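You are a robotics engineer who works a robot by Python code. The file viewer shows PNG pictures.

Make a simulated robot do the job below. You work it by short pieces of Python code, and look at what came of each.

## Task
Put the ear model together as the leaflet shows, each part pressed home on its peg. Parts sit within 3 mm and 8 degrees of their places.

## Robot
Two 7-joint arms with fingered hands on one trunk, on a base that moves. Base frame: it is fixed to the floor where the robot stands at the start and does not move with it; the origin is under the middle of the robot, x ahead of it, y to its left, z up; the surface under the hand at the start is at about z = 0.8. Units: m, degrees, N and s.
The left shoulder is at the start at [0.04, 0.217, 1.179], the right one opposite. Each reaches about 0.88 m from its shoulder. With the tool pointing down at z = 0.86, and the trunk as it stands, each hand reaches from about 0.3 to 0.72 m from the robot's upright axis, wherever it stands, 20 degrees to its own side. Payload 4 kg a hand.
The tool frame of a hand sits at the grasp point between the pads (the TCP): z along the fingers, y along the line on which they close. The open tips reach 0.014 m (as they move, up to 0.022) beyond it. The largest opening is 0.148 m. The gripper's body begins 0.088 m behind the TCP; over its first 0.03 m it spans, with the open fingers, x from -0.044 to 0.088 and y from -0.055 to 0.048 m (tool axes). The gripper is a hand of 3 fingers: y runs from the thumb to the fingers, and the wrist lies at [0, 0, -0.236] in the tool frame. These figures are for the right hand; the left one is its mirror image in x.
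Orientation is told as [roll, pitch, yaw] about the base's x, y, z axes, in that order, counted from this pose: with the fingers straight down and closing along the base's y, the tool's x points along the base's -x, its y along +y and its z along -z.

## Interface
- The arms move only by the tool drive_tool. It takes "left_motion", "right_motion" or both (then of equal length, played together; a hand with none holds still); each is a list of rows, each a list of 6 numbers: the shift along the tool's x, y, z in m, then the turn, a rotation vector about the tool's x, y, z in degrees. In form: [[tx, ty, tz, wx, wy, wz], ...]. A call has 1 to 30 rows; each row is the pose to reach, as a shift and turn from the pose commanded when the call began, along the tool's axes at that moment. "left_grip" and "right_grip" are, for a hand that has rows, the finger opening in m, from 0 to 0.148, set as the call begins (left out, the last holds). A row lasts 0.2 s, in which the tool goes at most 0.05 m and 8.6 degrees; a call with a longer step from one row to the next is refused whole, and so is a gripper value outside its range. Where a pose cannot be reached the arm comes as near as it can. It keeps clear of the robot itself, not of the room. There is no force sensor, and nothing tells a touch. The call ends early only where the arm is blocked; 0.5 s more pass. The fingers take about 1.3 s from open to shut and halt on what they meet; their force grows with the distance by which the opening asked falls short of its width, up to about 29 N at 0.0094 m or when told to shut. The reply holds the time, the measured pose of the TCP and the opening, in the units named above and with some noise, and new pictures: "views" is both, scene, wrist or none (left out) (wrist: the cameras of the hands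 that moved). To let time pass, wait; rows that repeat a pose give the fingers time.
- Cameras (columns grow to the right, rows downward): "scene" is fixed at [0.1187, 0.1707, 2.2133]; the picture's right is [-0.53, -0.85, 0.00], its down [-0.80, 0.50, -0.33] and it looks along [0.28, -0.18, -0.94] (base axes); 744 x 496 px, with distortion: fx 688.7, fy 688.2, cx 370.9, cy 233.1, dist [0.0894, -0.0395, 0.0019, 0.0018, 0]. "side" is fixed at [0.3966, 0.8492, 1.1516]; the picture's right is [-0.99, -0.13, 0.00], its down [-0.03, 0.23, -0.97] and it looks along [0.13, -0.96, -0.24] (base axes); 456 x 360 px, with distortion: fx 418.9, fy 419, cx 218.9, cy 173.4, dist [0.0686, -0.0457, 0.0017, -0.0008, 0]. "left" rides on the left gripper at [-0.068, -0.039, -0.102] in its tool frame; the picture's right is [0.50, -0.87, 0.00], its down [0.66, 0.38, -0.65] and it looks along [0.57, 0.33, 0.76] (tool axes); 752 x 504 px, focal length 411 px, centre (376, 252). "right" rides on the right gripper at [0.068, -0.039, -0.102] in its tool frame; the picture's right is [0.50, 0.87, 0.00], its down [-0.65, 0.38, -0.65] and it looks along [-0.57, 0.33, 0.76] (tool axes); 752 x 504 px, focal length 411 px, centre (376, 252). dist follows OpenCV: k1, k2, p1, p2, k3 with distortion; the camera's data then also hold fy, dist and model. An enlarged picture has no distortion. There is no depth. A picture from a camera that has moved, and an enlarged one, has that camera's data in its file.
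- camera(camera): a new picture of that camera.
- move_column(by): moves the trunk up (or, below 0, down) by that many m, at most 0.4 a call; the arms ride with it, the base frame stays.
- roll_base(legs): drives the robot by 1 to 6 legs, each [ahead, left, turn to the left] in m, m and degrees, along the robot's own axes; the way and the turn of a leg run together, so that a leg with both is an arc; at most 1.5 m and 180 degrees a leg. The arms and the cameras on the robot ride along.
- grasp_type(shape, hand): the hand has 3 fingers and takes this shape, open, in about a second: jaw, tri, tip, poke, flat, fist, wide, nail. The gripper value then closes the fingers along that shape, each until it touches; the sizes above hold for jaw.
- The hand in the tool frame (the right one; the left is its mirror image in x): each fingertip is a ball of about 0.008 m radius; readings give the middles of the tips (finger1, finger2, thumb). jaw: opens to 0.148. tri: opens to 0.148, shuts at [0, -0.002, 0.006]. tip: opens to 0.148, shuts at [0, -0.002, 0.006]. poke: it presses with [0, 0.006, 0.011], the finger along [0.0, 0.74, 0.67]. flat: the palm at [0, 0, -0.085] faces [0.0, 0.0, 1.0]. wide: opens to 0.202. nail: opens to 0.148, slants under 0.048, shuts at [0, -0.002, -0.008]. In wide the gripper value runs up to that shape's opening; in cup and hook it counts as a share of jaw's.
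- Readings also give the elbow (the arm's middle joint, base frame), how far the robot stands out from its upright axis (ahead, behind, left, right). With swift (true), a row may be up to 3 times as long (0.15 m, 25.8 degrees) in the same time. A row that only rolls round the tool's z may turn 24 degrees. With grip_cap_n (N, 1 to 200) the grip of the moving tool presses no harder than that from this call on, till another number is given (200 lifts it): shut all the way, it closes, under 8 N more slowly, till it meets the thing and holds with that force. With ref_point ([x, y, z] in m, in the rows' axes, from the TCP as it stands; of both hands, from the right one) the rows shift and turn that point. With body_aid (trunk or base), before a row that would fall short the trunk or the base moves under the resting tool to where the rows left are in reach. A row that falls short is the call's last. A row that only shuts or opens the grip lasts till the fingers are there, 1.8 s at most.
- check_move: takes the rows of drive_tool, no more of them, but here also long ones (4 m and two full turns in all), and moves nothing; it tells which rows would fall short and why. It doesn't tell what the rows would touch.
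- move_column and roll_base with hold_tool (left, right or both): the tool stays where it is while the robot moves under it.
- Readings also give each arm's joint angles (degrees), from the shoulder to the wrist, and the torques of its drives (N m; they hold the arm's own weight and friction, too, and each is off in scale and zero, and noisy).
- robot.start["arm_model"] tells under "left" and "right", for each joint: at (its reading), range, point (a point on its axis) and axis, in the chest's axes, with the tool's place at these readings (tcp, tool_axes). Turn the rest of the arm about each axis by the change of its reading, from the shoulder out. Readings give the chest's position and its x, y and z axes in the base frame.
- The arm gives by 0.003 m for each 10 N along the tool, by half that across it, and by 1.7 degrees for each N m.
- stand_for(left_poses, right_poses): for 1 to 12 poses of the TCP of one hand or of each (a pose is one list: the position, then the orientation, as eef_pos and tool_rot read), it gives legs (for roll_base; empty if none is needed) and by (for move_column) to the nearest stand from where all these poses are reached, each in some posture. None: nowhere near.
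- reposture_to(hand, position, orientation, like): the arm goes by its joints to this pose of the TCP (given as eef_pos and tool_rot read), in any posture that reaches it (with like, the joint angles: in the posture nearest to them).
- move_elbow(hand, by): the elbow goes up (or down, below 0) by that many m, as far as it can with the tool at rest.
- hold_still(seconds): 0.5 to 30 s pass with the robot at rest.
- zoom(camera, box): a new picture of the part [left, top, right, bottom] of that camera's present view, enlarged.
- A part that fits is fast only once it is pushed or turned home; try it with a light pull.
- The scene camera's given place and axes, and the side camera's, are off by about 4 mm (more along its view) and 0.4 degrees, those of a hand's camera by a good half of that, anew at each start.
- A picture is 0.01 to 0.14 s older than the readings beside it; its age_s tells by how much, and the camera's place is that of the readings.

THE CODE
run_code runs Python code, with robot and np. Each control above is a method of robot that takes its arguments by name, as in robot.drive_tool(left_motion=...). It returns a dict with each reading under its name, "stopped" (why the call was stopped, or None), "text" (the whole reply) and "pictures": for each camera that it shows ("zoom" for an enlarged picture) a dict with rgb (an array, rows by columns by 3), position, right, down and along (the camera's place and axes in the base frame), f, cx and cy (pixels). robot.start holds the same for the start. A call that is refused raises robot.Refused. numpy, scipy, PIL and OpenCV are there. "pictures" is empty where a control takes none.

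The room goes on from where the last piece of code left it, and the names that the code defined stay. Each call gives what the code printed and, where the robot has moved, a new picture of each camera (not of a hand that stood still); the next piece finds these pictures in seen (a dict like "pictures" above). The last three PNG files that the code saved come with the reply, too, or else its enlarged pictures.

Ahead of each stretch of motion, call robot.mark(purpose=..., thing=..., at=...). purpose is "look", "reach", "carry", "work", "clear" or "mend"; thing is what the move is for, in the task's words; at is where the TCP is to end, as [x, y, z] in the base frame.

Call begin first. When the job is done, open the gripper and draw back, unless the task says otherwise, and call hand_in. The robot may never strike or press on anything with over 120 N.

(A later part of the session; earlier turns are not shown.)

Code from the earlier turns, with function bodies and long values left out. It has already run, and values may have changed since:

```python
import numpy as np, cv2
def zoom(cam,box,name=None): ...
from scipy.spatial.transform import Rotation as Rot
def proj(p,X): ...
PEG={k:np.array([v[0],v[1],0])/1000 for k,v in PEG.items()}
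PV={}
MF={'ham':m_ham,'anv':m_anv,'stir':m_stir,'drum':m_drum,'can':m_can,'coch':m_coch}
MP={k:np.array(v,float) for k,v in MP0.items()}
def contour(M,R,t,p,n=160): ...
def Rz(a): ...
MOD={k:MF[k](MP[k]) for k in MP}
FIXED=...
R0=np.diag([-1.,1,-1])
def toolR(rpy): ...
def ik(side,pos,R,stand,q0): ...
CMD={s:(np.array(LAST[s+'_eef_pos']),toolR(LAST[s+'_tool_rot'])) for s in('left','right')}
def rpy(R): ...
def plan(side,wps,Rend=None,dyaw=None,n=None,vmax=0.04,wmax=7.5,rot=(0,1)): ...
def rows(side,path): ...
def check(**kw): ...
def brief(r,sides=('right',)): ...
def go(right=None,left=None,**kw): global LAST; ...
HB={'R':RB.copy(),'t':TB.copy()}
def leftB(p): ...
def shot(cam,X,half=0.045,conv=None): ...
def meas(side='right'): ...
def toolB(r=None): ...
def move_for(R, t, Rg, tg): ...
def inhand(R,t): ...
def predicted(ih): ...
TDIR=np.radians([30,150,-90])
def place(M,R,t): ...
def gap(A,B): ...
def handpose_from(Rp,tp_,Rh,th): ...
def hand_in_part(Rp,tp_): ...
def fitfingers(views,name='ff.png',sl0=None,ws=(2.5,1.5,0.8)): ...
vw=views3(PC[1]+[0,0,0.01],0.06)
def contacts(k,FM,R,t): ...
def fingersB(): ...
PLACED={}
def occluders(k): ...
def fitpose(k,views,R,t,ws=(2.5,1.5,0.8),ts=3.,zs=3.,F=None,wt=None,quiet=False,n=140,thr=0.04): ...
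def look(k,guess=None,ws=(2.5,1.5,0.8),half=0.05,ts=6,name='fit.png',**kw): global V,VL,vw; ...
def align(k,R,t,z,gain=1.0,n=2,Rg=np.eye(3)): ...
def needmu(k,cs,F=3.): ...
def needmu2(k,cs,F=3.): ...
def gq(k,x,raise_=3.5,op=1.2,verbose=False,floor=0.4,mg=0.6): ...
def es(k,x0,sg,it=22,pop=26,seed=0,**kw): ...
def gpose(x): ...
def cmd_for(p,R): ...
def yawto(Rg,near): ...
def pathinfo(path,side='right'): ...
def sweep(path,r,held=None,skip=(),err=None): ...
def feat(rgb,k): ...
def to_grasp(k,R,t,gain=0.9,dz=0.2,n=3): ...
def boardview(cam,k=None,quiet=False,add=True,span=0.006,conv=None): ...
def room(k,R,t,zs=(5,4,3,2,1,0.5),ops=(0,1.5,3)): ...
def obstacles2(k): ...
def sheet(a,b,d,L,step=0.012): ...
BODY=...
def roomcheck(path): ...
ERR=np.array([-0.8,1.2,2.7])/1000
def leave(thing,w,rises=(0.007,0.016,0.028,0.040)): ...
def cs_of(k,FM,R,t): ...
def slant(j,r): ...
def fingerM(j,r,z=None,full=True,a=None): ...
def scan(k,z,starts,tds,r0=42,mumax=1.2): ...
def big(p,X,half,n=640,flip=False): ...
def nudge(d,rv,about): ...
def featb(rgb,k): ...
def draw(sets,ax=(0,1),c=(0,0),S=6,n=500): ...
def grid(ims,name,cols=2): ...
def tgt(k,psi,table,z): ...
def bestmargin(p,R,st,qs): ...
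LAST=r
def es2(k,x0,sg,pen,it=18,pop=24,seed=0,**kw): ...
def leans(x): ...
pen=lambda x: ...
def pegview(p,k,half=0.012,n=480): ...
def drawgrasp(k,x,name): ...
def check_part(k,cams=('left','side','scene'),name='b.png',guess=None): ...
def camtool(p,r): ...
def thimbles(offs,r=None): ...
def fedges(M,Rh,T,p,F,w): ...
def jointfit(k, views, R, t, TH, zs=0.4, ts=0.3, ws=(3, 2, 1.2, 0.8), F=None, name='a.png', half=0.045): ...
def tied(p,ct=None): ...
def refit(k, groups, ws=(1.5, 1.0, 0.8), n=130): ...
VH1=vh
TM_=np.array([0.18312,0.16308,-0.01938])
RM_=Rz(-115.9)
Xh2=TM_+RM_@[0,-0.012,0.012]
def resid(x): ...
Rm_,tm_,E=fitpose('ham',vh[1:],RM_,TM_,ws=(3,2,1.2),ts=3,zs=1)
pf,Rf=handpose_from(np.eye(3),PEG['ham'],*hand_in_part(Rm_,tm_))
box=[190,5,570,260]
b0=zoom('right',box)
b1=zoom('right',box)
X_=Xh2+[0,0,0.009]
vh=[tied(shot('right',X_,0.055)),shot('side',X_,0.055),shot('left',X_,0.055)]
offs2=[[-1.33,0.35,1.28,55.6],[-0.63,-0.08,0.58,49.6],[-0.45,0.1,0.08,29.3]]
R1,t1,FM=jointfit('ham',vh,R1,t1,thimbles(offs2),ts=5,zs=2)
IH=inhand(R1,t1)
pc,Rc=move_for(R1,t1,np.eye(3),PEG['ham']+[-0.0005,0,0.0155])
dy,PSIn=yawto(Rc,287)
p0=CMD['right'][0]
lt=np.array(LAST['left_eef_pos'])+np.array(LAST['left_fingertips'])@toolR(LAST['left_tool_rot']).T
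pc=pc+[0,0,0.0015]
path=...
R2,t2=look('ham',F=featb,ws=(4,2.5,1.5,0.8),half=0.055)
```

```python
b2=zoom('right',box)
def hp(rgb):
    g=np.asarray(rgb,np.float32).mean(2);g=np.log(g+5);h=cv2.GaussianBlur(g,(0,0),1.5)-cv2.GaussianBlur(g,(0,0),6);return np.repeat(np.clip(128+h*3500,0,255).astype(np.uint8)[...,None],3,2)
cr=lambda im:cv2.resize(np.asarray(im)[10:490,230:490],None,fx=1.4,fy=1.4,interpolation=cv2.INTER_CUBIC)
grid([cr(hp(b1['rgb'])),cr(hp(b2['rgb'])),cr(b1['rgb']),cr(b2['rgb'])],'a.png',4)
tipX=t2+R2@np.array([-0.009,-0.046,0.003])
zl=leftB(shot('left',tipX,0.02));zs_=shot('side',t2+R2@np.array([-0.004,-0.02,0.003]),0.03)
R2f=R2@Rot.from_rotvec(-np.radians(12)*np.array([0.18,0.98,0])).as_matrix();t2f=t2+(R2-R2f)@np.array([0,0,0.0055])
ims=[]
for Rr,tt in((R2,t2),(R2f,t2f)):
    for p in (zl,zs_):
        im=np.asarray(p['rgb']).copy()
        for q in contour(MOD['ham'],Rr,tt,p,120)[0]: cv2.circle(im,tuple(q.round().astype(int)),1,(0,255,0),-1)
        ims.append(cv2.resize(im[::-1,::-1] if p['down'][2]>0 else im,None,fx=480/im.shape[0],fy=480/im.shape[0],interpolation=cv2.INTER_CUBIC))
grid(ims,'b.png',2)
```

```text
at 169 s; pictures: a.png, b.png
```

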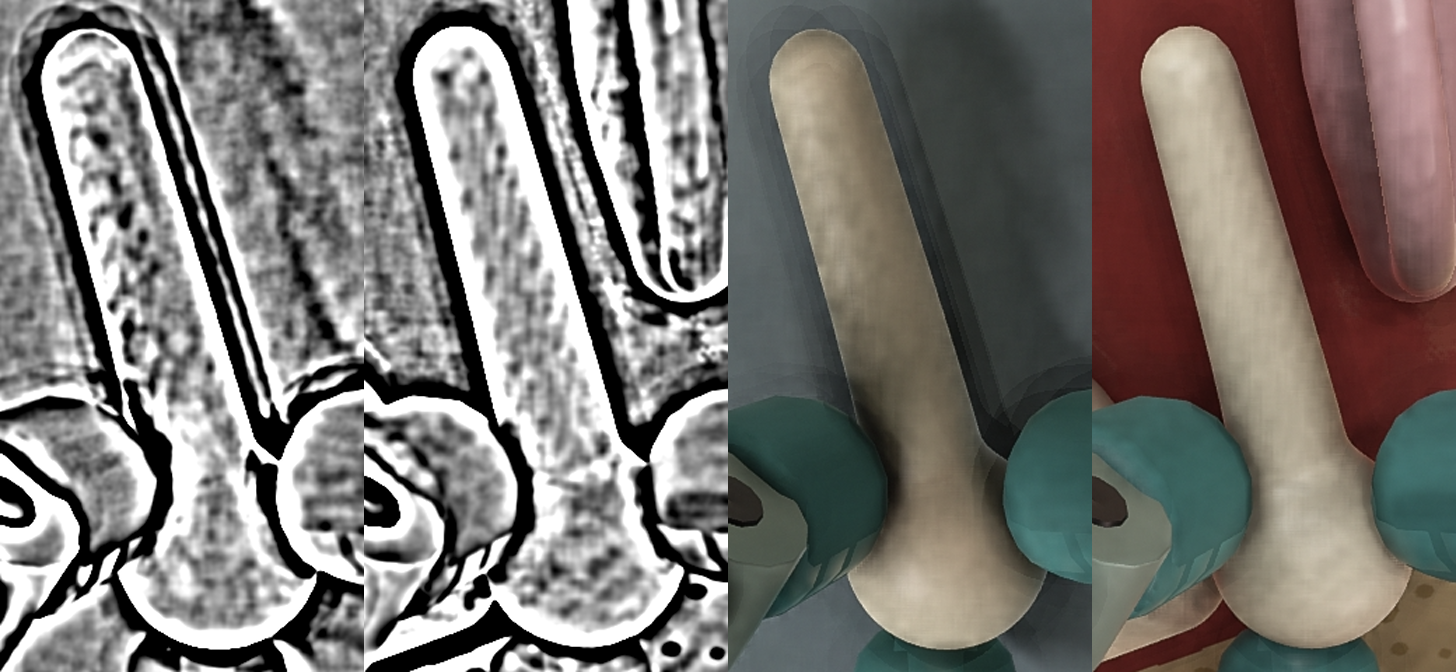

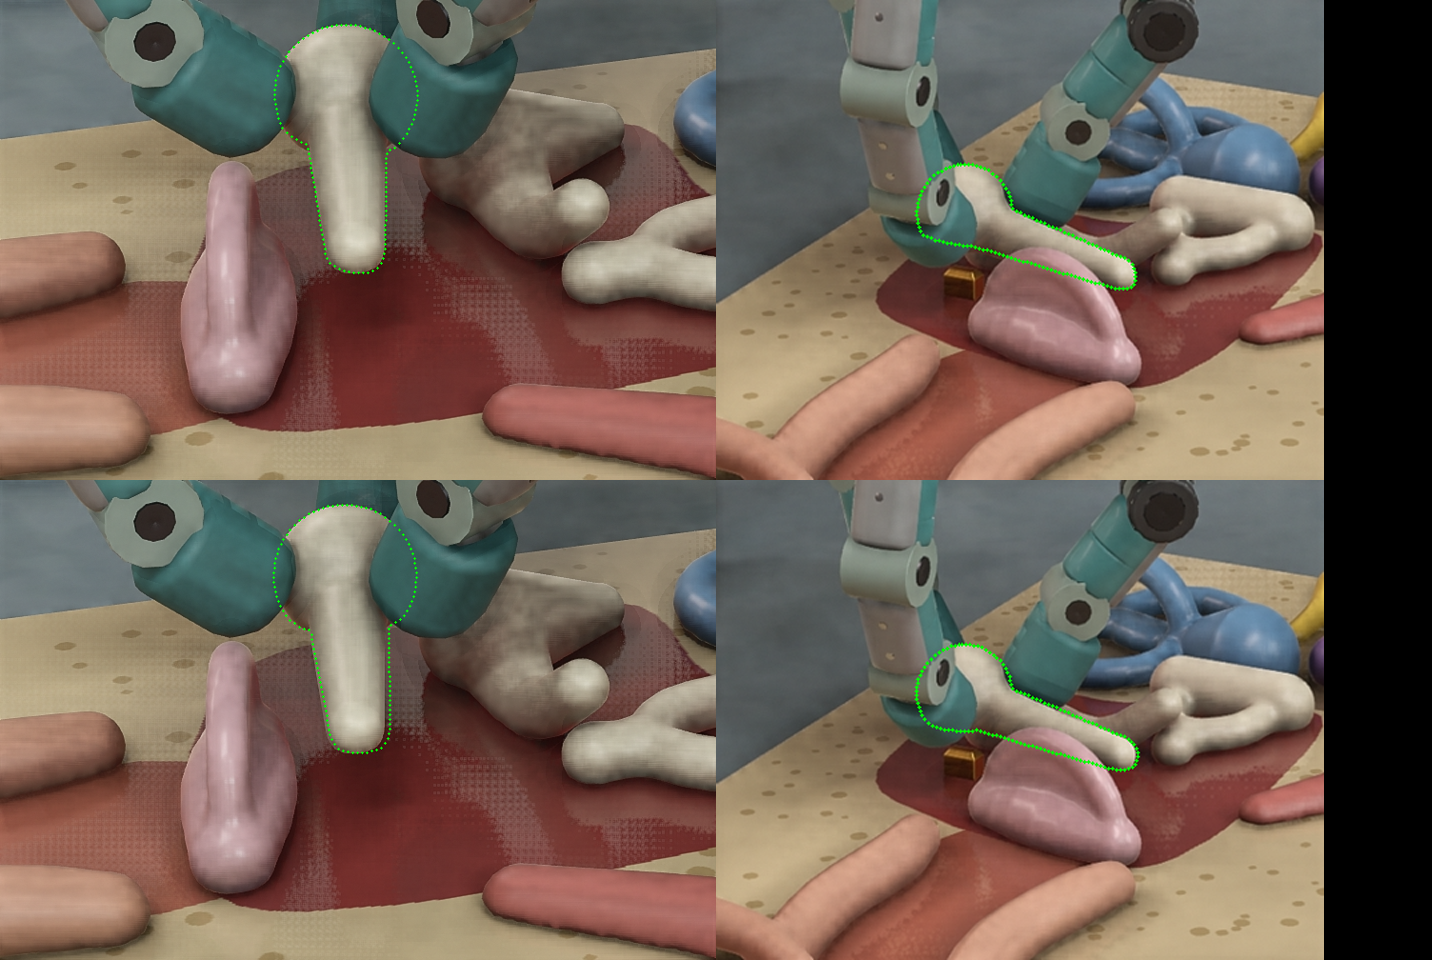

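```python
VW3=list(vw)+[zl]
gr=[dict(views=VW3,R=R2,t=t2,flat=False,F=featb,Oc=occluders('ham'),off=[0.1,0.1,0.2,0.1]),
    dict(views=VH1+[PV['ham']['scene']],R=RM_,t=TM_,flat=True,F=feat,Oc=None,off=[1,0.2,0.2,1])]
P_,out=refit('ham',gr,ws=(1.2,0.8,0.6),n=200)
MP['ham']=P_;MOD['ham']=MF['ham'](P_)
for ts in (6,30):
    Rr,tt,E=fitpose('ham',VW3,*out[0][:2],ws=(0.8,0.6),ts=ts,F=featb,n=240)
for i,nm in enumerate(('right','left','side')):
    print(nm,end=' ');fitpose('ham',[VW3[j] for j in range(4) if j!=i and not(i==1 and j==3)],*out[0][:2],ws=(0.8,0.6),ts=30,F=featb,n=240)
FM=fitfingers(vw);contacts('ham',FM,Rr,tt);print(needmu2('ham',cs_of('ham',FM,Rr,tt)))
```

```text
par [  6.26  12.11   4.3    7.24  -9.01 -49.07   2.37   4.51] 
change [-0.   -0.02 -0.   -0.07  0.01 -0.15  0.23 -0.09] leaf [-0.75  0.03  0.12]
[(173, 0.04), (140, 0.05), (173, 0.1), (130, 0.05), (262, 0.09), (292, 0.07), (206, 0.07), (220, 0.08)]
[-1.31 40.43 16.11] [ 4.6  16.8   1.43] [[0.01, 0.01], [0.01, 0.01], [-0.08, -0.03], [-0.02, -0.02]]
[183.53 163.46 -19.44] [   0.01    0.   -115.93] [[0.67, 0.25], [-0.17, -0.11], [-0.08, 0.11], [0.0, 0.0]]
ham pos mm [-1.3  40.4  16.12] rpy [ 4.61 16.76  1.41] change [ 0.01 -0.03  0.01  0.01 -0.03 -0.02] sd [0.12 0.08 0.06 0.23 1.08 0.14] n/med [(257, 0.04), (279, 0.05), (171, 0.12), (195, 0.05)]
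ham pos mm [-1.3  40.4  16.12] rpy [ 4.61 16.76  1.41] change [ 0.01 -0.03  0.01  0.01 -0.04 -0.02] sd [0.12 0.08 0.06 0.23 1.1  0.14] n/med [(257, 0.04), (279, 0.05), (171, 0.12), (195, 0.05)]
right ham pos mm [-1.38 40.36 16.15] rpy [ 4.7  17.13  1.52] change [-0.07 -0.07  0.03  0.09  0.34  0.06] sd [0.13 0.11 0.06 0.2  0.94 0.15] n/med [(280, 0.05), (171, 0.1), (194, 0.05)]
left ham pos mm [-1.49 40.45 16.13] rpy [ 5.12 19.18  1.78] change [-0.18  0.02  0.01  0.43  2.4   0.18] sd [0.16 0.08 0.09 0.33 1.5  0.2 ] n/med [(258, 0.04), (171, 0.11)]
side ham pos mm [-1.02 40.37 16.04] rpy [ 3.97 13.89  0.97] change [ 0.29 -0.05 -0.08 -0.55 -2.92 -0.29] sd [0.17 0.11 0.08 0.34 1.66 0.18] n/med [(259, 0.04), (279, 0.05), (193, 0.05)]
finger 0 r 17.1 offset out,tan,up [-1.39  1.52  1.24] slant 52.1 model 51.7 lowest z 16.13 [57, 57, 50]
finger 1 r 17.0 offset out,tan,up [-1.06 -1.38 -0.21] slant 44.7 model 47.8 lowest z 16.8 [38, 9, 11]
finger 2 r 15.0 offset out,tan,up [1.26 0.01 0.45] slant 31.2 model 36.0 lowest z 17.23 [51, 54, 42]
   gap -1.53 up angle 18.7 lowest in part -5.4
   gap -1.84 up angle 16.0 lowest in part 2.2
   gap -1.63 up angle 18.9 lowest in part 5.9
  at [-11.5  -1.4   6.6] normal dir -173.0 up 2.0
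  at [ 4.3  9.9 10.6] normal dir 66.0 up 22.0
  at [ 4.7 -8.9 12.1] normal dir -62.0 up 30.0
0.3490657110990025
at 169 s; pictures: ff.png
```

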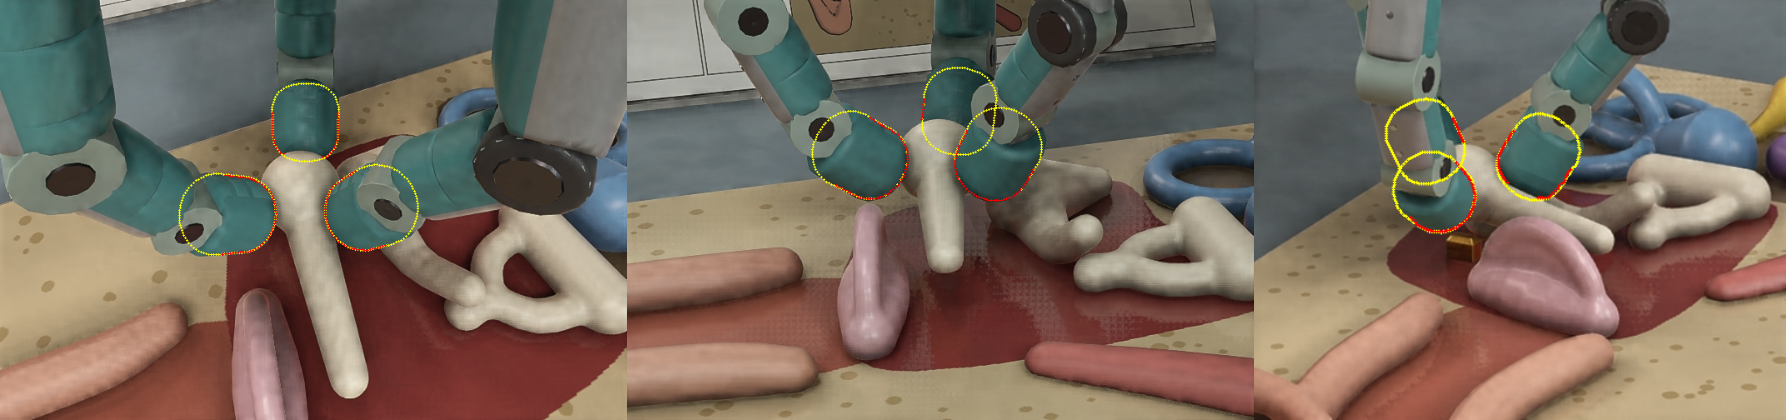

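```python
R2,t2=Rr,tt;IH=inhand(R2,t2)
rv=Rot.from_matrix(R2).as_rotvec();print(np.degrees(rv))
Ob=np.vstack([FIXED]+[place(MOD[j],PLACED[j][0],PLACED[j][1]*1000) for j in PLACED])
pb,Rb=toolB()
FF=[np.vstack([FM[j],fingersB()[j][80:]]) for j in range(3)]
for share in (1.0,0.85,0.7,0.55):
    Rg=Rot.from_rotvec(rv*[1-share,1-share,0]).as_matrix();D=Rg@R2.T
    print('share',share,'hand rpy',rpy(move_for(R2,t2,Rg,PEG['ham'])[1]).round(1))
    for z in (7,5.5,4.5,3.5):
        tg=PEG['ham']*1000+[0,0,z];row=[]
        for op in (0,2.5):
            F=[np.c_[(f[:,:3]+op*(Rb@R0@[np.cos(np.pi-a),np.sin(np.pi-a),0])-t2*1000)@D.T+tg,f[:,3]] for f,a in zip(FF,TDIR)]
            row.append([round(float(gap(f,Ob)[0]),1) for f in F])
        print('   z',z,row,'floor',round(min((f[:,2]-f[:,3]).min() for f in F),1),'part',gap(place(MOD['ham'],Rg,tg),Ob)[0].round(1))
```

```text
[ 4.3664 16.8081  0.7278]
share 1.0 hand rpy [-12.1 -12.8 -72.3]
   z 7 [[2.4, 4.2, 7.0], [0.8, 5.1, 7.8]] floor 0.8 part 2.3
   z 5.5 [[1.4, 3.5, 6.2], [-0.2, 4.4, 6.6]] floor -0.7 part 2.0
   z 4.5 [[0.8, 3.1, 5.7], [-0.8, 4.0, 5.9]] floor -1.7 part 1.8
   z 3.5 [[0.2, 2.7, 5.2], [-1.4, 3.6, 5.2]] floor -2.7 part 1.7
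share 0.85 hand rpy [-10.  -11.2 -72.7]
   z 7 [[3.7, 3.6, 6.4], [2.1, 4.6, 6.8]] floor 1.8 part 2.0
   z 5.5 [[2.6, 2.9, 5.6], [1.0, 3.9, 5.7]] floor 0.3 part 1.7
   z 4.5 [[2.0, 2.5, 5.1], [0.3, 3.4, 5.0]] floor -0.7 part 1.6
   z 3.5 [[1.3, 2.1, 4.5], [-0.3, 3.0, 4.3]] floor -1.7 part 1.5
share 0.7 hand rpy [ -8.   -9.5 -73.1]
   z 7 [[4.1, 3.1, 5.8], [3.5, 4.0, 5.9]] floor 2.7 part 1.8
   z 5.5 [[3.5, 2.4, 4.9], [2.4, 3.3, 4.7]] floor 1.2 part 1.5
   z 4.5 [[3.1, 2.0, 4.3], [1.6, 2.9, 4.0]] floor 0.2 part 1.3
   z 3.5 [[2.5, 1.6, 3.6], [0.9, 2.5, 3.3]] floor -0.8 part 1.2
share 0.55 hand rpy [ -6.   -7.8 -73.4]
   z 7 [[4.4, 2.6, 5.1], [3.8, 3.5, 4.9]] floor 3.6 part 1.5
   z 5.5 [[3.8, 1.9, 4.1], [3.2, 2.8, 3.8]] floor 2.1 part 1.2
   z 4.5 [[3.4, 1.4, 3.4], [2.8, 2.4, 3.1]] floor 1.1 part 1.0
   z 3.5 [[3.0, 1.0, 2.7], [2.2, 2.0, 2.4]] floor 0.1 part 0.9
at 169 s; pictures: none, as the robot has not moved
```

```python
Rg=Rot.from_rotvec(rv*[0.2,0.22,0]).as_matrix()
pc,Rc=move_for(R2,t2,Rg,PEG['ham']+[-0.0003,0,0.0115])
path=plan('right',[pc],Rend=Rc,n=3);pathinfo(path);sweep(path,16.5,held=('ham',IH),skip=('ham',),err=meas()[0]-CMD['right'][0]);roomcheck(path)
ck=robot.check_move(right_motion=rows('right',path))['text'];print(ck)
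assert 'every row is in reach' in ck
r=go(path)
def lookham(guess=None):
    global VW3
    R,t=look('ham',guess=guess,F=featb,ws=(2.5,1.5,0.8),half=0.055,ts=15)
    zl=leftB(shot('left',t+R@np.array([-0.005,-0.03,0.003]),0.02));VW3=list(vw)+[zl]
    R,t,E=fitpose('ham',VW3,R,t,ws=(0.8,0.6),ts=15,F=featb,n=240);print('off peg',((t-PEG['ham'])*1000).round(2),'turn in hand',np.degrees(Rot.from_matrix(inhand(R,t)[0]@IH[0].T).as_rotvec()).round(1));return R,t
R3,t3=lookham()
```

```text
max step mm 2.3 deg 5.8
clearance [4.5, 3.9, 3.6]
room mm [147, 145, 144]
right hand would fall short: row 3 (row 3: joint 7 at its end (1 is at the shoulder); short by 0.002 m and 3.0 degrees; the last pose is in reach with the trunk moved by -0.05 m; with body_aid the robot looks for a place from which the rows are in reach)
right fingertips at the last pose, as now bent (base frame): [[0.563, 0.074, 0.838], [0.571, 0.045, 0.844], [0.544, 0.053, 0.845]]
Traceback (most recent call last):
  File "code153", line 5, in <module>
    assert 'every row is in reach' in ck
           ^^^^^^^^^^^^^^^^^^^^^^^^^^^^^
AssertionError
at 169 s; pictures: scene, side
```

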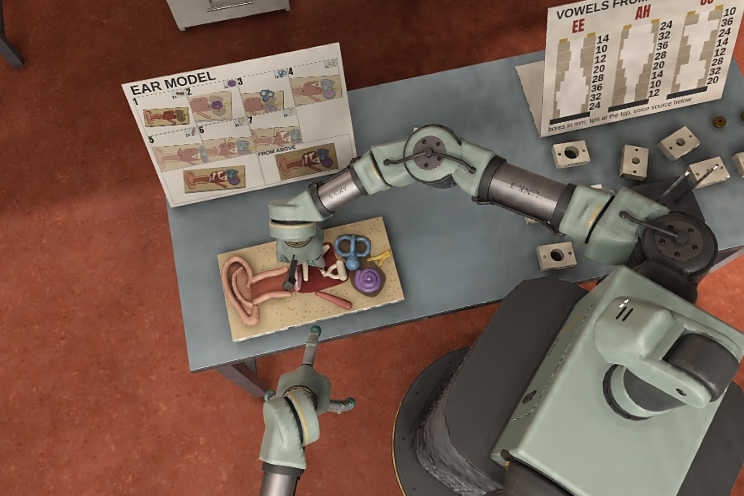

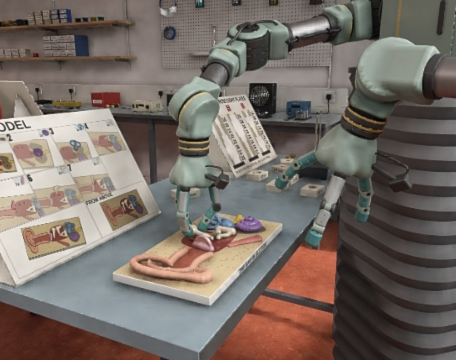

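```python
qn=np.array(LAST['right_joint angles'])
pf_,Rf_=move_for(R2,t2,Rot.from_rotvec(rv*[0.1,0.1,0]).as_matrix(),PEG['ham']+[0,0,0.003])
for dz in (0,-0.03,-0.05,-0.07,-0.09,-0.11):
    print(dz,[ (ik('right',p+ERR,R,[0.0129,-0.1579,24.2,1.287+dz],qn)[0].round(0).tolist()) for p,R in ((pc,Rc),(pf_,Rf_))])
print(LAST['left_joint angles'],LAST['trunk travel left (down, up)'])
```

```text
0 [[71.0, -15.0, -99.0, 11.0, -123.0, 100.0, -175.0], [70.0, -15.0, -99.0, 11.0, -124.0, 100.0, -175.0]]
-0.03 [[74.0, -15.0, -102.0, 11.0, -121.0, 104.0, -177.0], [73.0, -16.0, -101.0, 11.0, -124.0, 104.0, -177.0]]
-0.05 [[76.0, -16.0, -108.0, 11.0, -115.0, 106.0, -178.0], [75.0, -16.0, -105.0, 11.0, -120.0, 107.0, -178.0]]
-0.07 [[80.0, -14.0, -118.0, 18.0, -104.0, 105.0, -174.0], [77.0, -16.0, -109.0, 11.0, -116.0, 109.0, -179.0]]
-0.09 [[84.0, -11.0, -118.0, 26.0, -102.0, 105.0, -170.0], [79.0, -16.0, -107.0, 11.0, -118.0, 112.0, -181.0]]
-0.11 [[87.0, -9.0, -118.0, 30.0, -101.0, 106.0, -169.0], [81.0, -16.0, -113.0, 11.0, -113.0, 114.0, -182.0]]
[51.2, 54.2, -68.6, 125.8, -140.0, 83.1, 100.7] [-0.46, 0.046]
at 169 s; pictures: none, as the robot has not moved
```

```python
robot.mark(purpose='mend',thing='hammer',at=meas()[0].tolist())
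r=robot.move_column(by=-0.11,hold_tool='both');LAST=r;brief(r);print(r['left_eef_pos'],r['left_joint angles'])
def lookham(guess=None):
    global VW3
    R,t=look('ham',guess=guess,F=featb,ws=(2.5,1.5,0.8),half=0.055,ts=15)
    zl=leftB(shot('left',t+R@np.array([-0.005,-0.03,0.003]),0.02));VW3=list(vw)+[zl]
    R,t,E=fitpose('ham',VW3,R,t,ws=(0.8,0.6),ts=15,F=featb,n=240);print('off peg',((t-PEG['ham'])*1000).round(2),'turn in hand',np.degrees(Rot.from_matrix(inhand(R,t)[0]@IH[0].T).as_rotvec()).round(1));return R,t
VL=boardview('left',add=False)
R3,t3=lookham()
```

```text
t 171.6 stopped None chest z 1.1815
right pos [0.5581 0.0563 0.8546] rot [1.4, -1.9, -73.2] -cmd mm [-0.9  2.5  5.1] w 0.0155 q [92.0, 6.7, -112.8, 66.8, -105.6, 84.3, -138.4] tau [22.76, 0.9, 5.92, -1.97, -0.08, 0.04, -0.04] elbow [0.4799, -0.1978, 1.1812]
   tips r [17.1 16.8 15.7] z [6.  6.3 5.8] dir [ 32.6 152.4 -90. ]
[0.3237, 0.1721, 0.9364] [64.8, 55.3, -63.6, 131.4, -130.3, 95.9, 100.7]
left dots 82 of 91 res px 0.05 sd [0.04 0.04 0.02] vs model mm [ 0.08 -0.59  1.22] deg [-0.03  0.02  0.01]
ham pos mm [-1.11 40.18 17.48] rpy [ 5.77 16.8   2.7 ] change [ 0.03  0.89 -0.64  1.11  0.08  0.95] sd [0.2  0.11 0.1  0.39 1.86 0.26] n/med [(128, 0.04), (92, 0.09), (95, 0.13)]
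off peg mm [-0.81  0.18 17.48] in hand [ 0.9   2.12 15.28] turn in hand [-1.  -0.6 -0.9] dots 29
ham pos mm [-1.12 40.17 17.47] rpy [ 5.68 16.67  2.66] change [-0.01 -0.01 -0.01 -0.08 -0.14 -0.02] sd [0.13 0.08 0.06 0.23 1.17 0.16] n/med [(257, 0.05), (268, 0.06), (189, 0.13), (190, 0.06)]
off peg [-0.82  0.17 17.47] turn in hand [-0.8 -0.6 -0.9]
at 172 s; pictures: scene, side, fit.png
```

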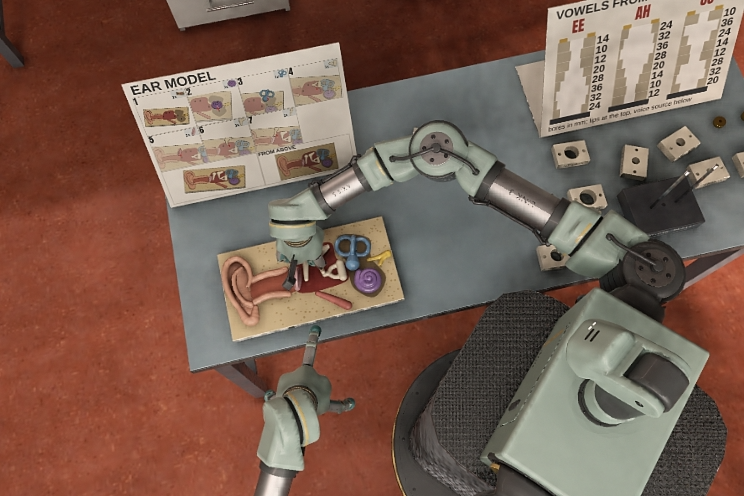

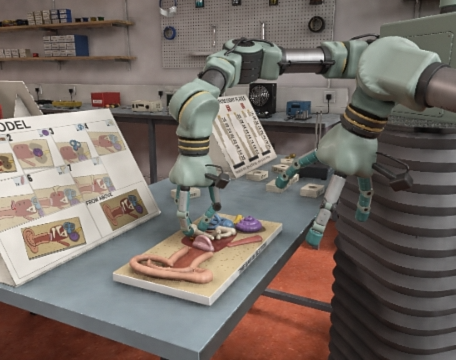

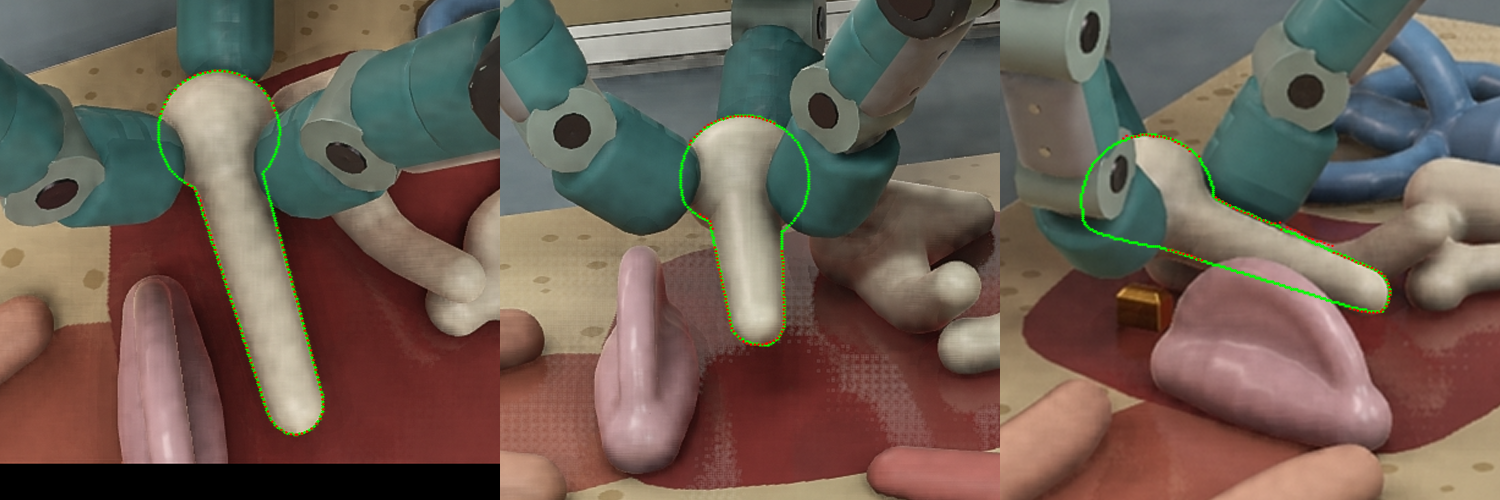

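```python
IH=inhand(R3,t3);rv=Rot.from_matrix(R3).as_rotvec();print(np.degrees(rv));qn=np.array(LAST['right_joint angles'])
for res_ in (2,3.5,5,6.5):
    Rg=Rot.from_rotvec(np.radians([0.18*res_,res_,0])).as_matrix()
    pc,Rc=move_for(R3,t3,Rg,PEG['ham']+[-0.0003,0,0.0115]);path=plan('right',[pc],Rend=Rc,n=3);path2=path+[(pc-[0,0,0.008],Rc)]
    print(res_,ik('right',pc+ERR-[0,0,0.008],Rc,[0.0129,-0.1579,24.2,1.1815],qn)[0].round(0),robot.check_move(right_motion=rows('right',path2))['text'].split('\n')[0])
```

```text
[ 5.2556 16.7808  1.8079]
2 [  80.  -16. -103.   11. -122.  115. -182.] every row is in reach
3.5 [  83.  -12. -117.   22. -103.  108. -173.] every row is in reach
5 [  85.   -8. -116.   31. -102.  103. -167.] every row is in reach
6.5 [  86.   -6. -115.   36. -102.  100. -162.] every row is in reach
at 172 s; pictures: scene, side
```

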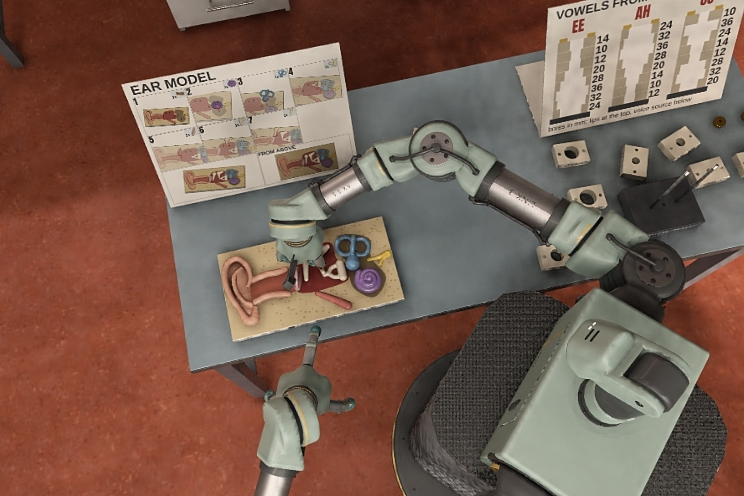

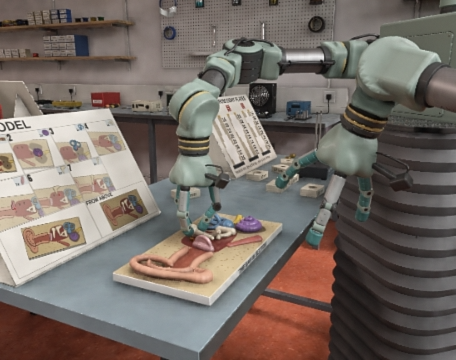

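```python
res_=4.0;Rg=Rot.from_rotvec(np.radians([0.18*res_,res_,0])).as_matrix()
pc,Rc=move_for(R3,t3,Rg,PEG['ham']+[-0.0005,0,0.0125]);path=plan('right',[pc],Rend=Rc,n=4)
robot.mark(purpose='carry',thing='hammer',at=(pc+ERR-[0,0,0.008]).tolist())
r=go(path)
R4,t4=lookham()
```

```text
t 173.6 stopped None chest z 1.1816
right pos [0.56   0.0578 0.8474] rot [-9.5, -9.9, -73.8] -cmd mm [-1.   1.3  2.8] w 0.016 q [88.1, -7.0, -119.3, 35.6, -98.5, 103.1, -164.1] tau [23.82, 1.26, 3.68, -1.94, -0.11, -0.03, 0.04] elbow [0.4399, -0.1233, 1.1538]
   tips r [17.  15.9 15.3] z [6.4 5.4 5.7] dir [ 27.8 152.3 -90.7]
ham pos mm [-0.17 38.95 10.05] rpy [-1.09  1.05 -0.58] change [-0.48 -1.38 -0.11 -2.08 -2.96 -0.57] sd [0.33 0.12 0.1  0.65 3.28 0.26] n/med [(130, 0.04), (84, 0.05), (68, 0.1)]
off peg mm [ 0.13 -1.05 10.05] in hand [ 2.1   1.25 15.34] turn in hand [ 3.4 -1.2  0.2] dots 39
ham pos mm [-0.19 38.95 10.07] rpy [-0.98  1.54 -0.61] change [-0.03 -0.    0.02  0.12  0.48 -0.03] sd [0.18 0.08 0.06 0.34 1.68 0.12] n/med [(259, 0.04), (255, 0.07), (136, 0.09), (172, 0.07)]
off peg [ 0.11 -1.05 10.07] turn in hand [ 3.1 -0.9  0.2]
at 174 s; pictures: scene, right, side, fit.png
```

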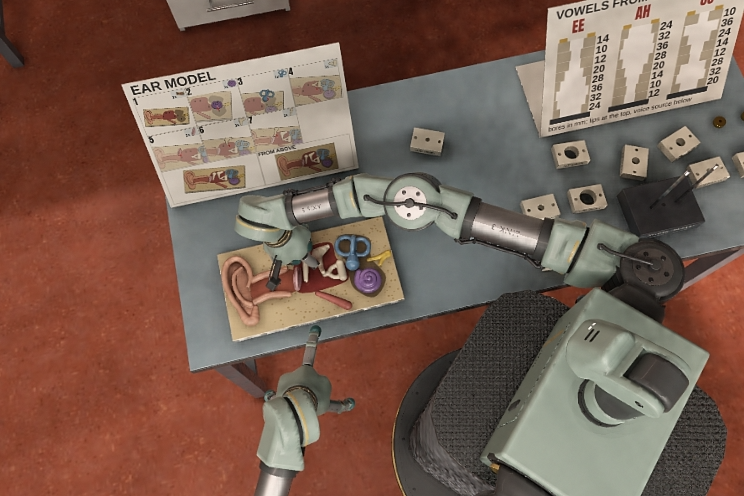

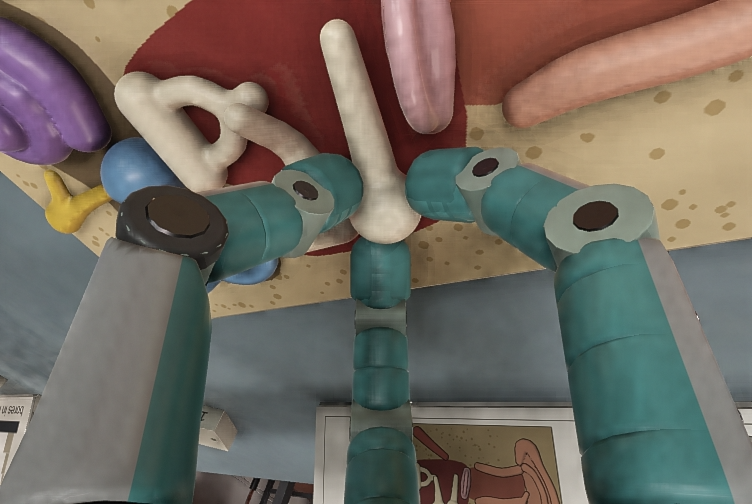

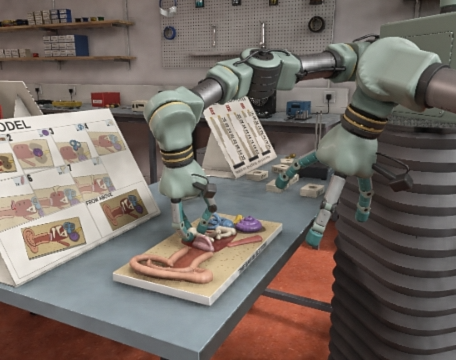

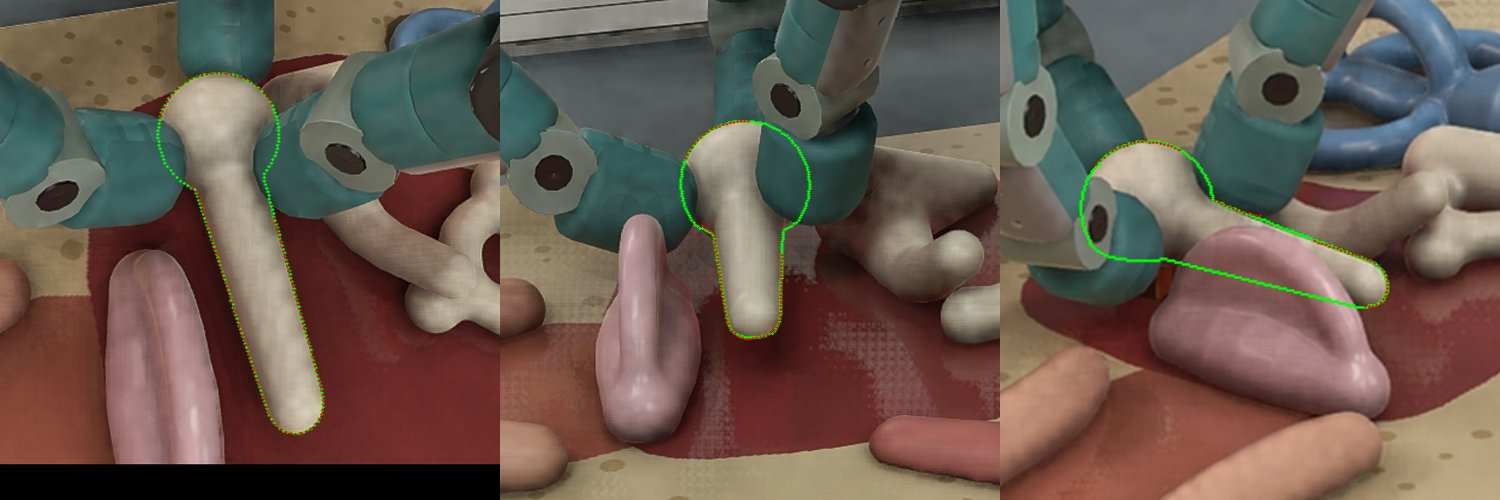

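```python
IH=inhand(R4,t4)
Rg=Rz(0.5)@R4
r=align('ham',R4,t4,0.0086,gain=0.85,n=2,Rg=Rg)
R5,t5=lookham()
FM=fitfingers(vw)
pb,Rb=toolB();FF=[np.vstack([FM[j],fingersB()[j][80:]]) for j in range(3)]
for z in (6,5,4,3):
    row=[]
    for op in (0,2.5):
        F=[np.c_[f[:,:3]+op*(Rb@R0@[np.cos(np.pi-a),np.sin(np.pi-a),0])-t5*1000+PEG['ham']*1000+[0,0,z],f[:,3]] for f,a in zip(FF,TDIR)]
        row.append([round(float(gap(f,Ob)[0]),1) for f in F]+['floor',round(float(min((f[:,2]-f[:,3]).min() for f in F)),1)])
    print(z,row)
```

```text
step mm [ 0.87 -0.19 -1.47]
t 174.5 stopped None chest z 1.1816
right pos [0.5618 0.0578 0.846 ] rot [-9.7, -9.8, -73.2] -cmd mm [-0.   1.5  2.8] w 0.016 q [87.8, -7.2, -119.5, 34.8, -98.6, 103.2, -165.1] tau [22.22, -0.14, 2.99, -2.29, -0.1, 0.07, -0.07] elbow [0.4376, -0.1219, 1.1505]
   tips r [17.  15.9 15.3] z [6.5 5.4 5.7] dir [ 31.1 152.3 -90.7]
ham pos mm [-0.39 40.74  8.72] rpy [-0.16  5.81  0.25] change [0.36 0.13 0.04 1.03 4.31 0.24] sd [0.3  0.12 0.1  0.53 2.78 0.22] n/med [(129, 0.05), (91, 0.07), (61, 0.07)]
off peg mm [-0.09  0.74  8.72] in hand [ 1.76  1.16 15.35] turn in hand [-3.3  2.9 -0.2] dots 37
ham pos mm [-0.56 40.77  8.79] rpy [0.33 7.99 0.35] change [-0.18  0.03  0.07  0.47  2.18  0.04] sd [0.15 0.08 0.06 0.26 1.35 0.12] n/med [(257, 0.05), (272, 0.08), (123, 0.07), (184, 0.09)]
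off peg [-0.26  0.77  8.79] turn in hand [-4.9  4.5 -0.2]
finger 0 r 17.0 offset out,tan,up [-1.47  1.64  0.42] slant 49.2 model 51.8 lowest z 4.41 [56, 39, 40]
finger 1 r 15.9 offset out,tan,up [-0.36 -0.4  -0.74] slant 50.6 model 48.4 lowest z 10.35 [37, 9, 26]
finger 2 r 15.3 offset out,tan,up [ 1.35 -0.52 -0.22] slant 32.1 model 35.8 lowest z 14.03 [50, 56, 57]
6 [[3.6, 2.6, 5.5, 'floor', 1.6], [2.6, 3.5, 5.6, 'floor', 1.0]]
5 [[3.2, 2.1, 4.9, 'floor', 0.6], [1.8, 3.1, 4.8, 'floor', 0.0]]
4 [[2.7, 1.7, 4.3, 'floor', -0.4], [1.1, 2.7, 4.1, 'floor', -1.0]]
3 [[2.1, 1.4, 3.6, 'floor', -1.4], [0.4, 2.3, 3.4, 'floor', -2.0]]
at 175 s; pictures: scene, side, fit.png, ff.png
```

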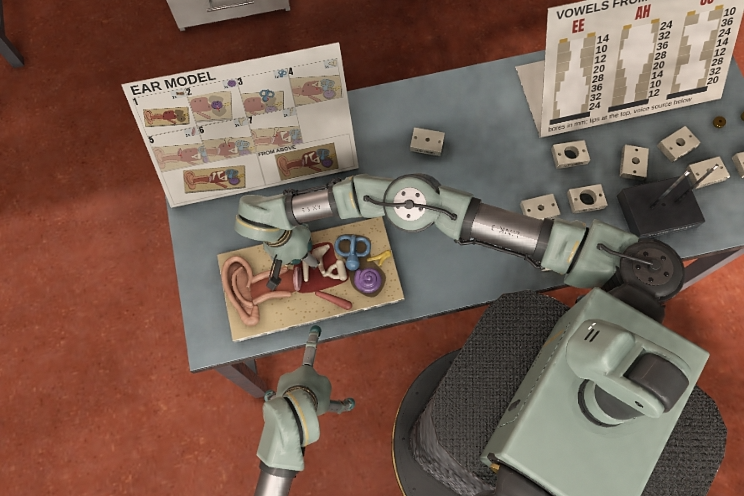

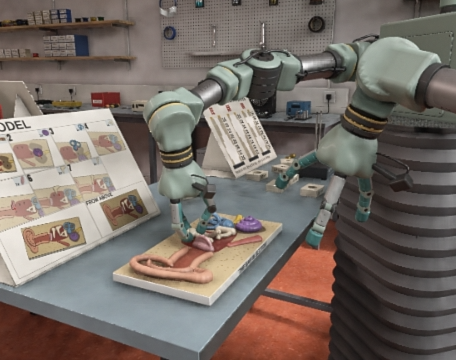

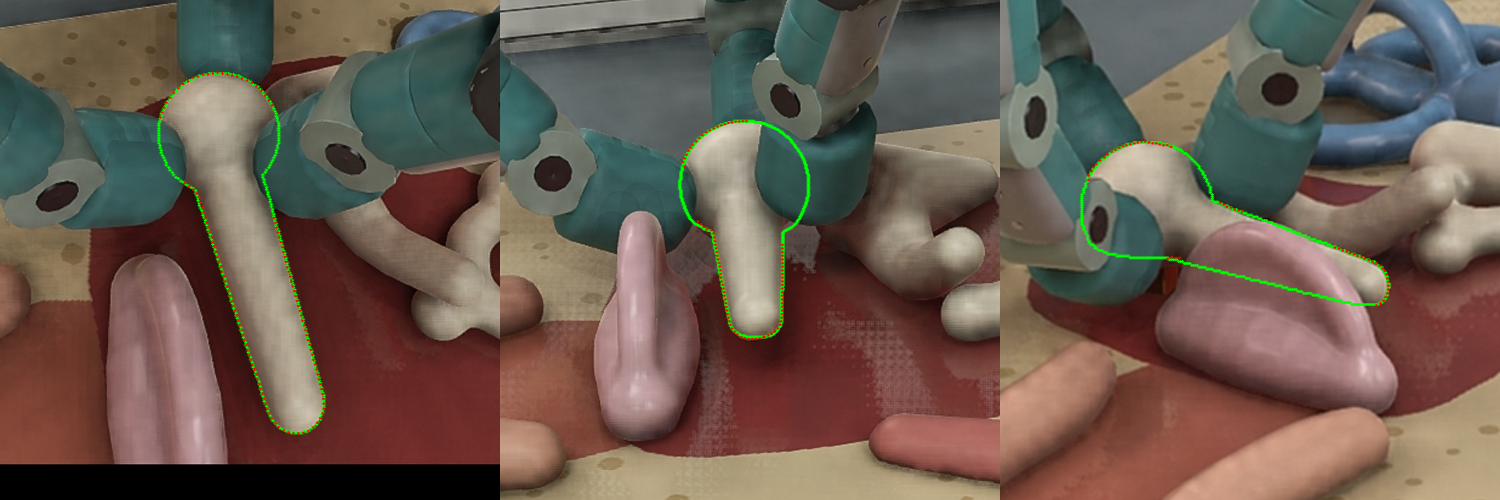

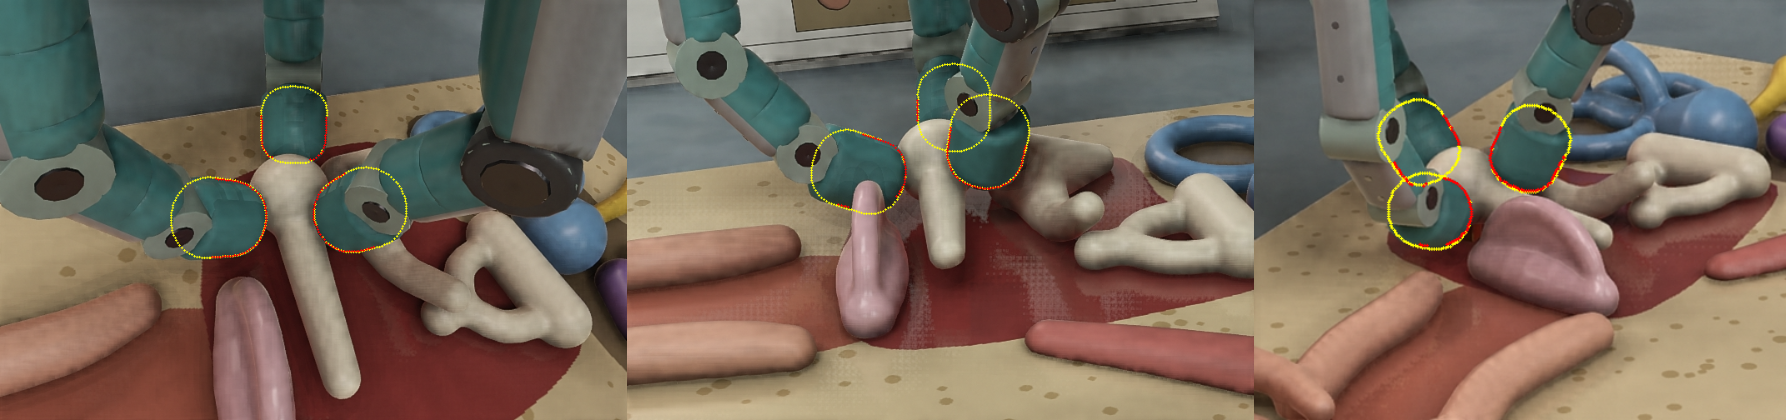

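```python
IH=inhand(R5,t5)
pc,Rc=CMD['right'];d=HB['R']@np.array([0.0001,-0.0006,0])
r=go([(pc+d-[0,0,0.0006],Rc),(pc+d-[0,0,0.0022],Rc),(pc+d-[0,0,0.004],Rc)])
R6,t6=lookham()
```

```text
t 175.5 stopped None chest z 1.1797
right pos [0.5609 0.0584 0.8444] rot [-9.6, -9.9, -73.4] -cmd mm [-0.3  2.   5.2] w 0.0162 q [87.5, -7.6, -119.6, 33.9, -98.6, 103.2, -165.4] tau [19.18, -0.54, 2.15, -1.7, -0.02, -0.11, -0.02] elbow [0.4326, -0.1209, 1.1496]
   tips r [17.  16.9 16.2] z [6.5 5.8 5.3] dir [ 34.7 154.3 -91.1]
ham pos mm [-0.42 40.71  8.31] rpy [ 2.56  3.67 -1.1 ] change [ 0.42  0.96  1.12  2.05 -4.31 -1.5 ] sd [0.38 0.13 0.1  0.77 3.75 0.34] n/med [(135, 0.05), (101, 0.08), (51, 0.07)]
off peg mm [-0.12  0.71  8.31] in hand [ 0.8   1.65 14.21] turn in hand [ 1.  -4.4  2.1] dots 38
ham pos mm [-0.39 40.69  8.34] rpy [ 2.52  3.25 -1.17] change [ 0.03 -0.02  0.02 -0.05 -0.42 -0.07] sd [0.21 0.09 0.06 0.46 2.12 0.24] n/med [(267, 0.05), (297, 0.06), (105, 0.07), (204, 0.08)]
off peg [-0.09  0.69  8.34] turn in hand [ 1.3 -4.7  2.2]
at 175 s; pictures: scene, side, fit.png
```

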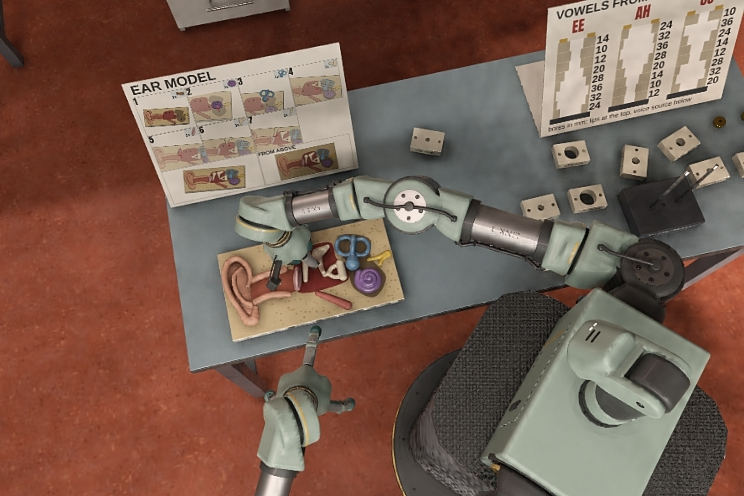

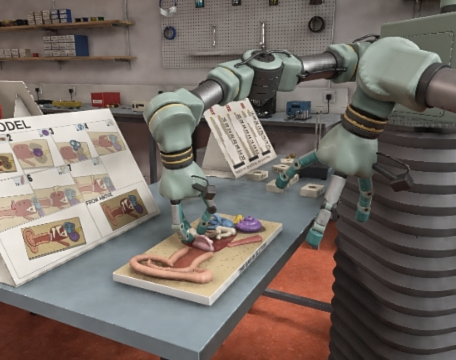

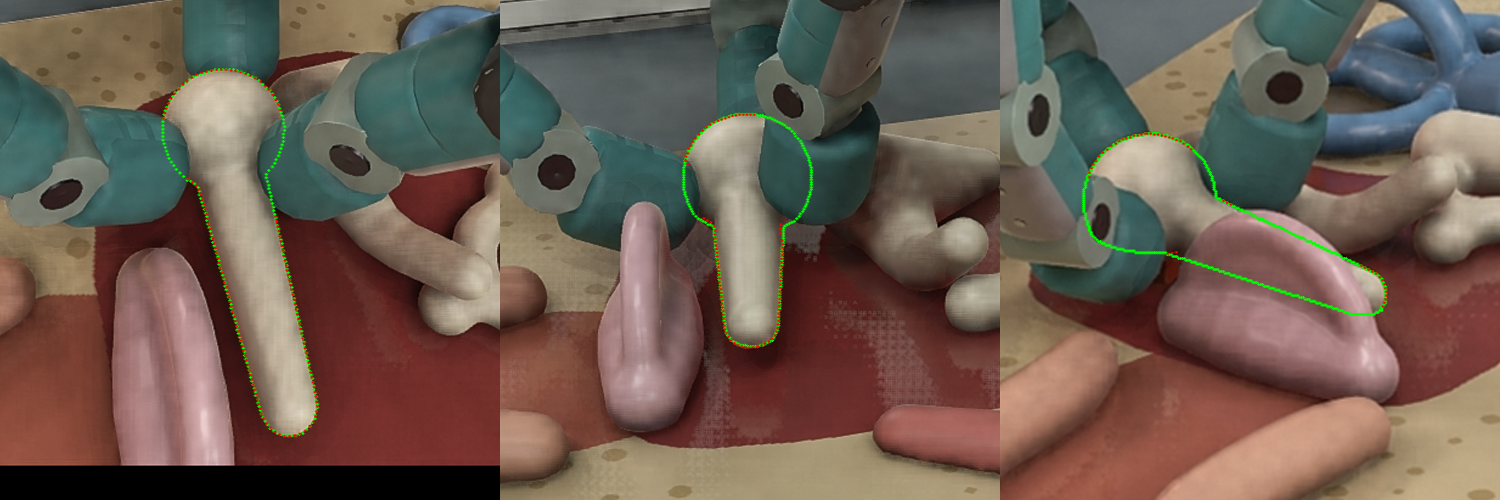

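```python
Xp=PEG['ham']+[0,0,0.008]
zs_=shot('side',Xp,0.01);zl=leftB(shot('left',t6+R6@np.array([-0.005,-0.03,0.003]),0.01));zc=shot('scene',Xp,0.01)
def big2(p,X,half,n=640,outl=(),peg=None):
    c=np.ravel(proj(p,X));d=(X-p['position'])@p['along'];s=n/(2*half/d*p['f'])
    A=np.array([[s,0,n/2-s*c[0]],[0,s,n/2-s*c[1]]]);im=cv2.warpAffine(np.asarray(p['rgb']),A,(n,n),flags=cv2.INTER_CUBIC)
    for (R,t,col) in outl:
        for q in contour(MOD['ham'],R,t,p,200)[0]@A[:,:2].T+A[:,2]: cv2.circle(im,tuple(q.round().astype(int)),1,col,-1)
    if peg:
        for z,a,b in((0,2.5,4.5),(5.75,2.5,4.5),(7,1.25,3.25)):
            Q=np.array([[x*a,y*b,z] for x,y in((-1,-1),(1,-1),(1,1),(-1,1))])/1000+PEG[peg];q=np.array([np.ravel(proj(p,x)) for x in Q])@A[:,:2].T+A[:,2]
            for x in q: cv2.circle(im,tuple(x.round().astype(int)),2,(0,255,255),-1)
    return im[::-1,::-1] if p['down'][2]>0 else im
tipX=t6+R6@np.array([-0.009,-0.049,0.002])
grid([big2(zs_,Xp,0.018),big2(zs_,Xp,0.018,outl=[(R6,t6,(0,255,0))],peg='ham'),big2(zl,tipX,0.009),big2(zl,tipX,0.009,outl=[(R6,t6,(0,255,0))])],'a.png',2)
```

```text
at 175 s; pictures: a.png
```

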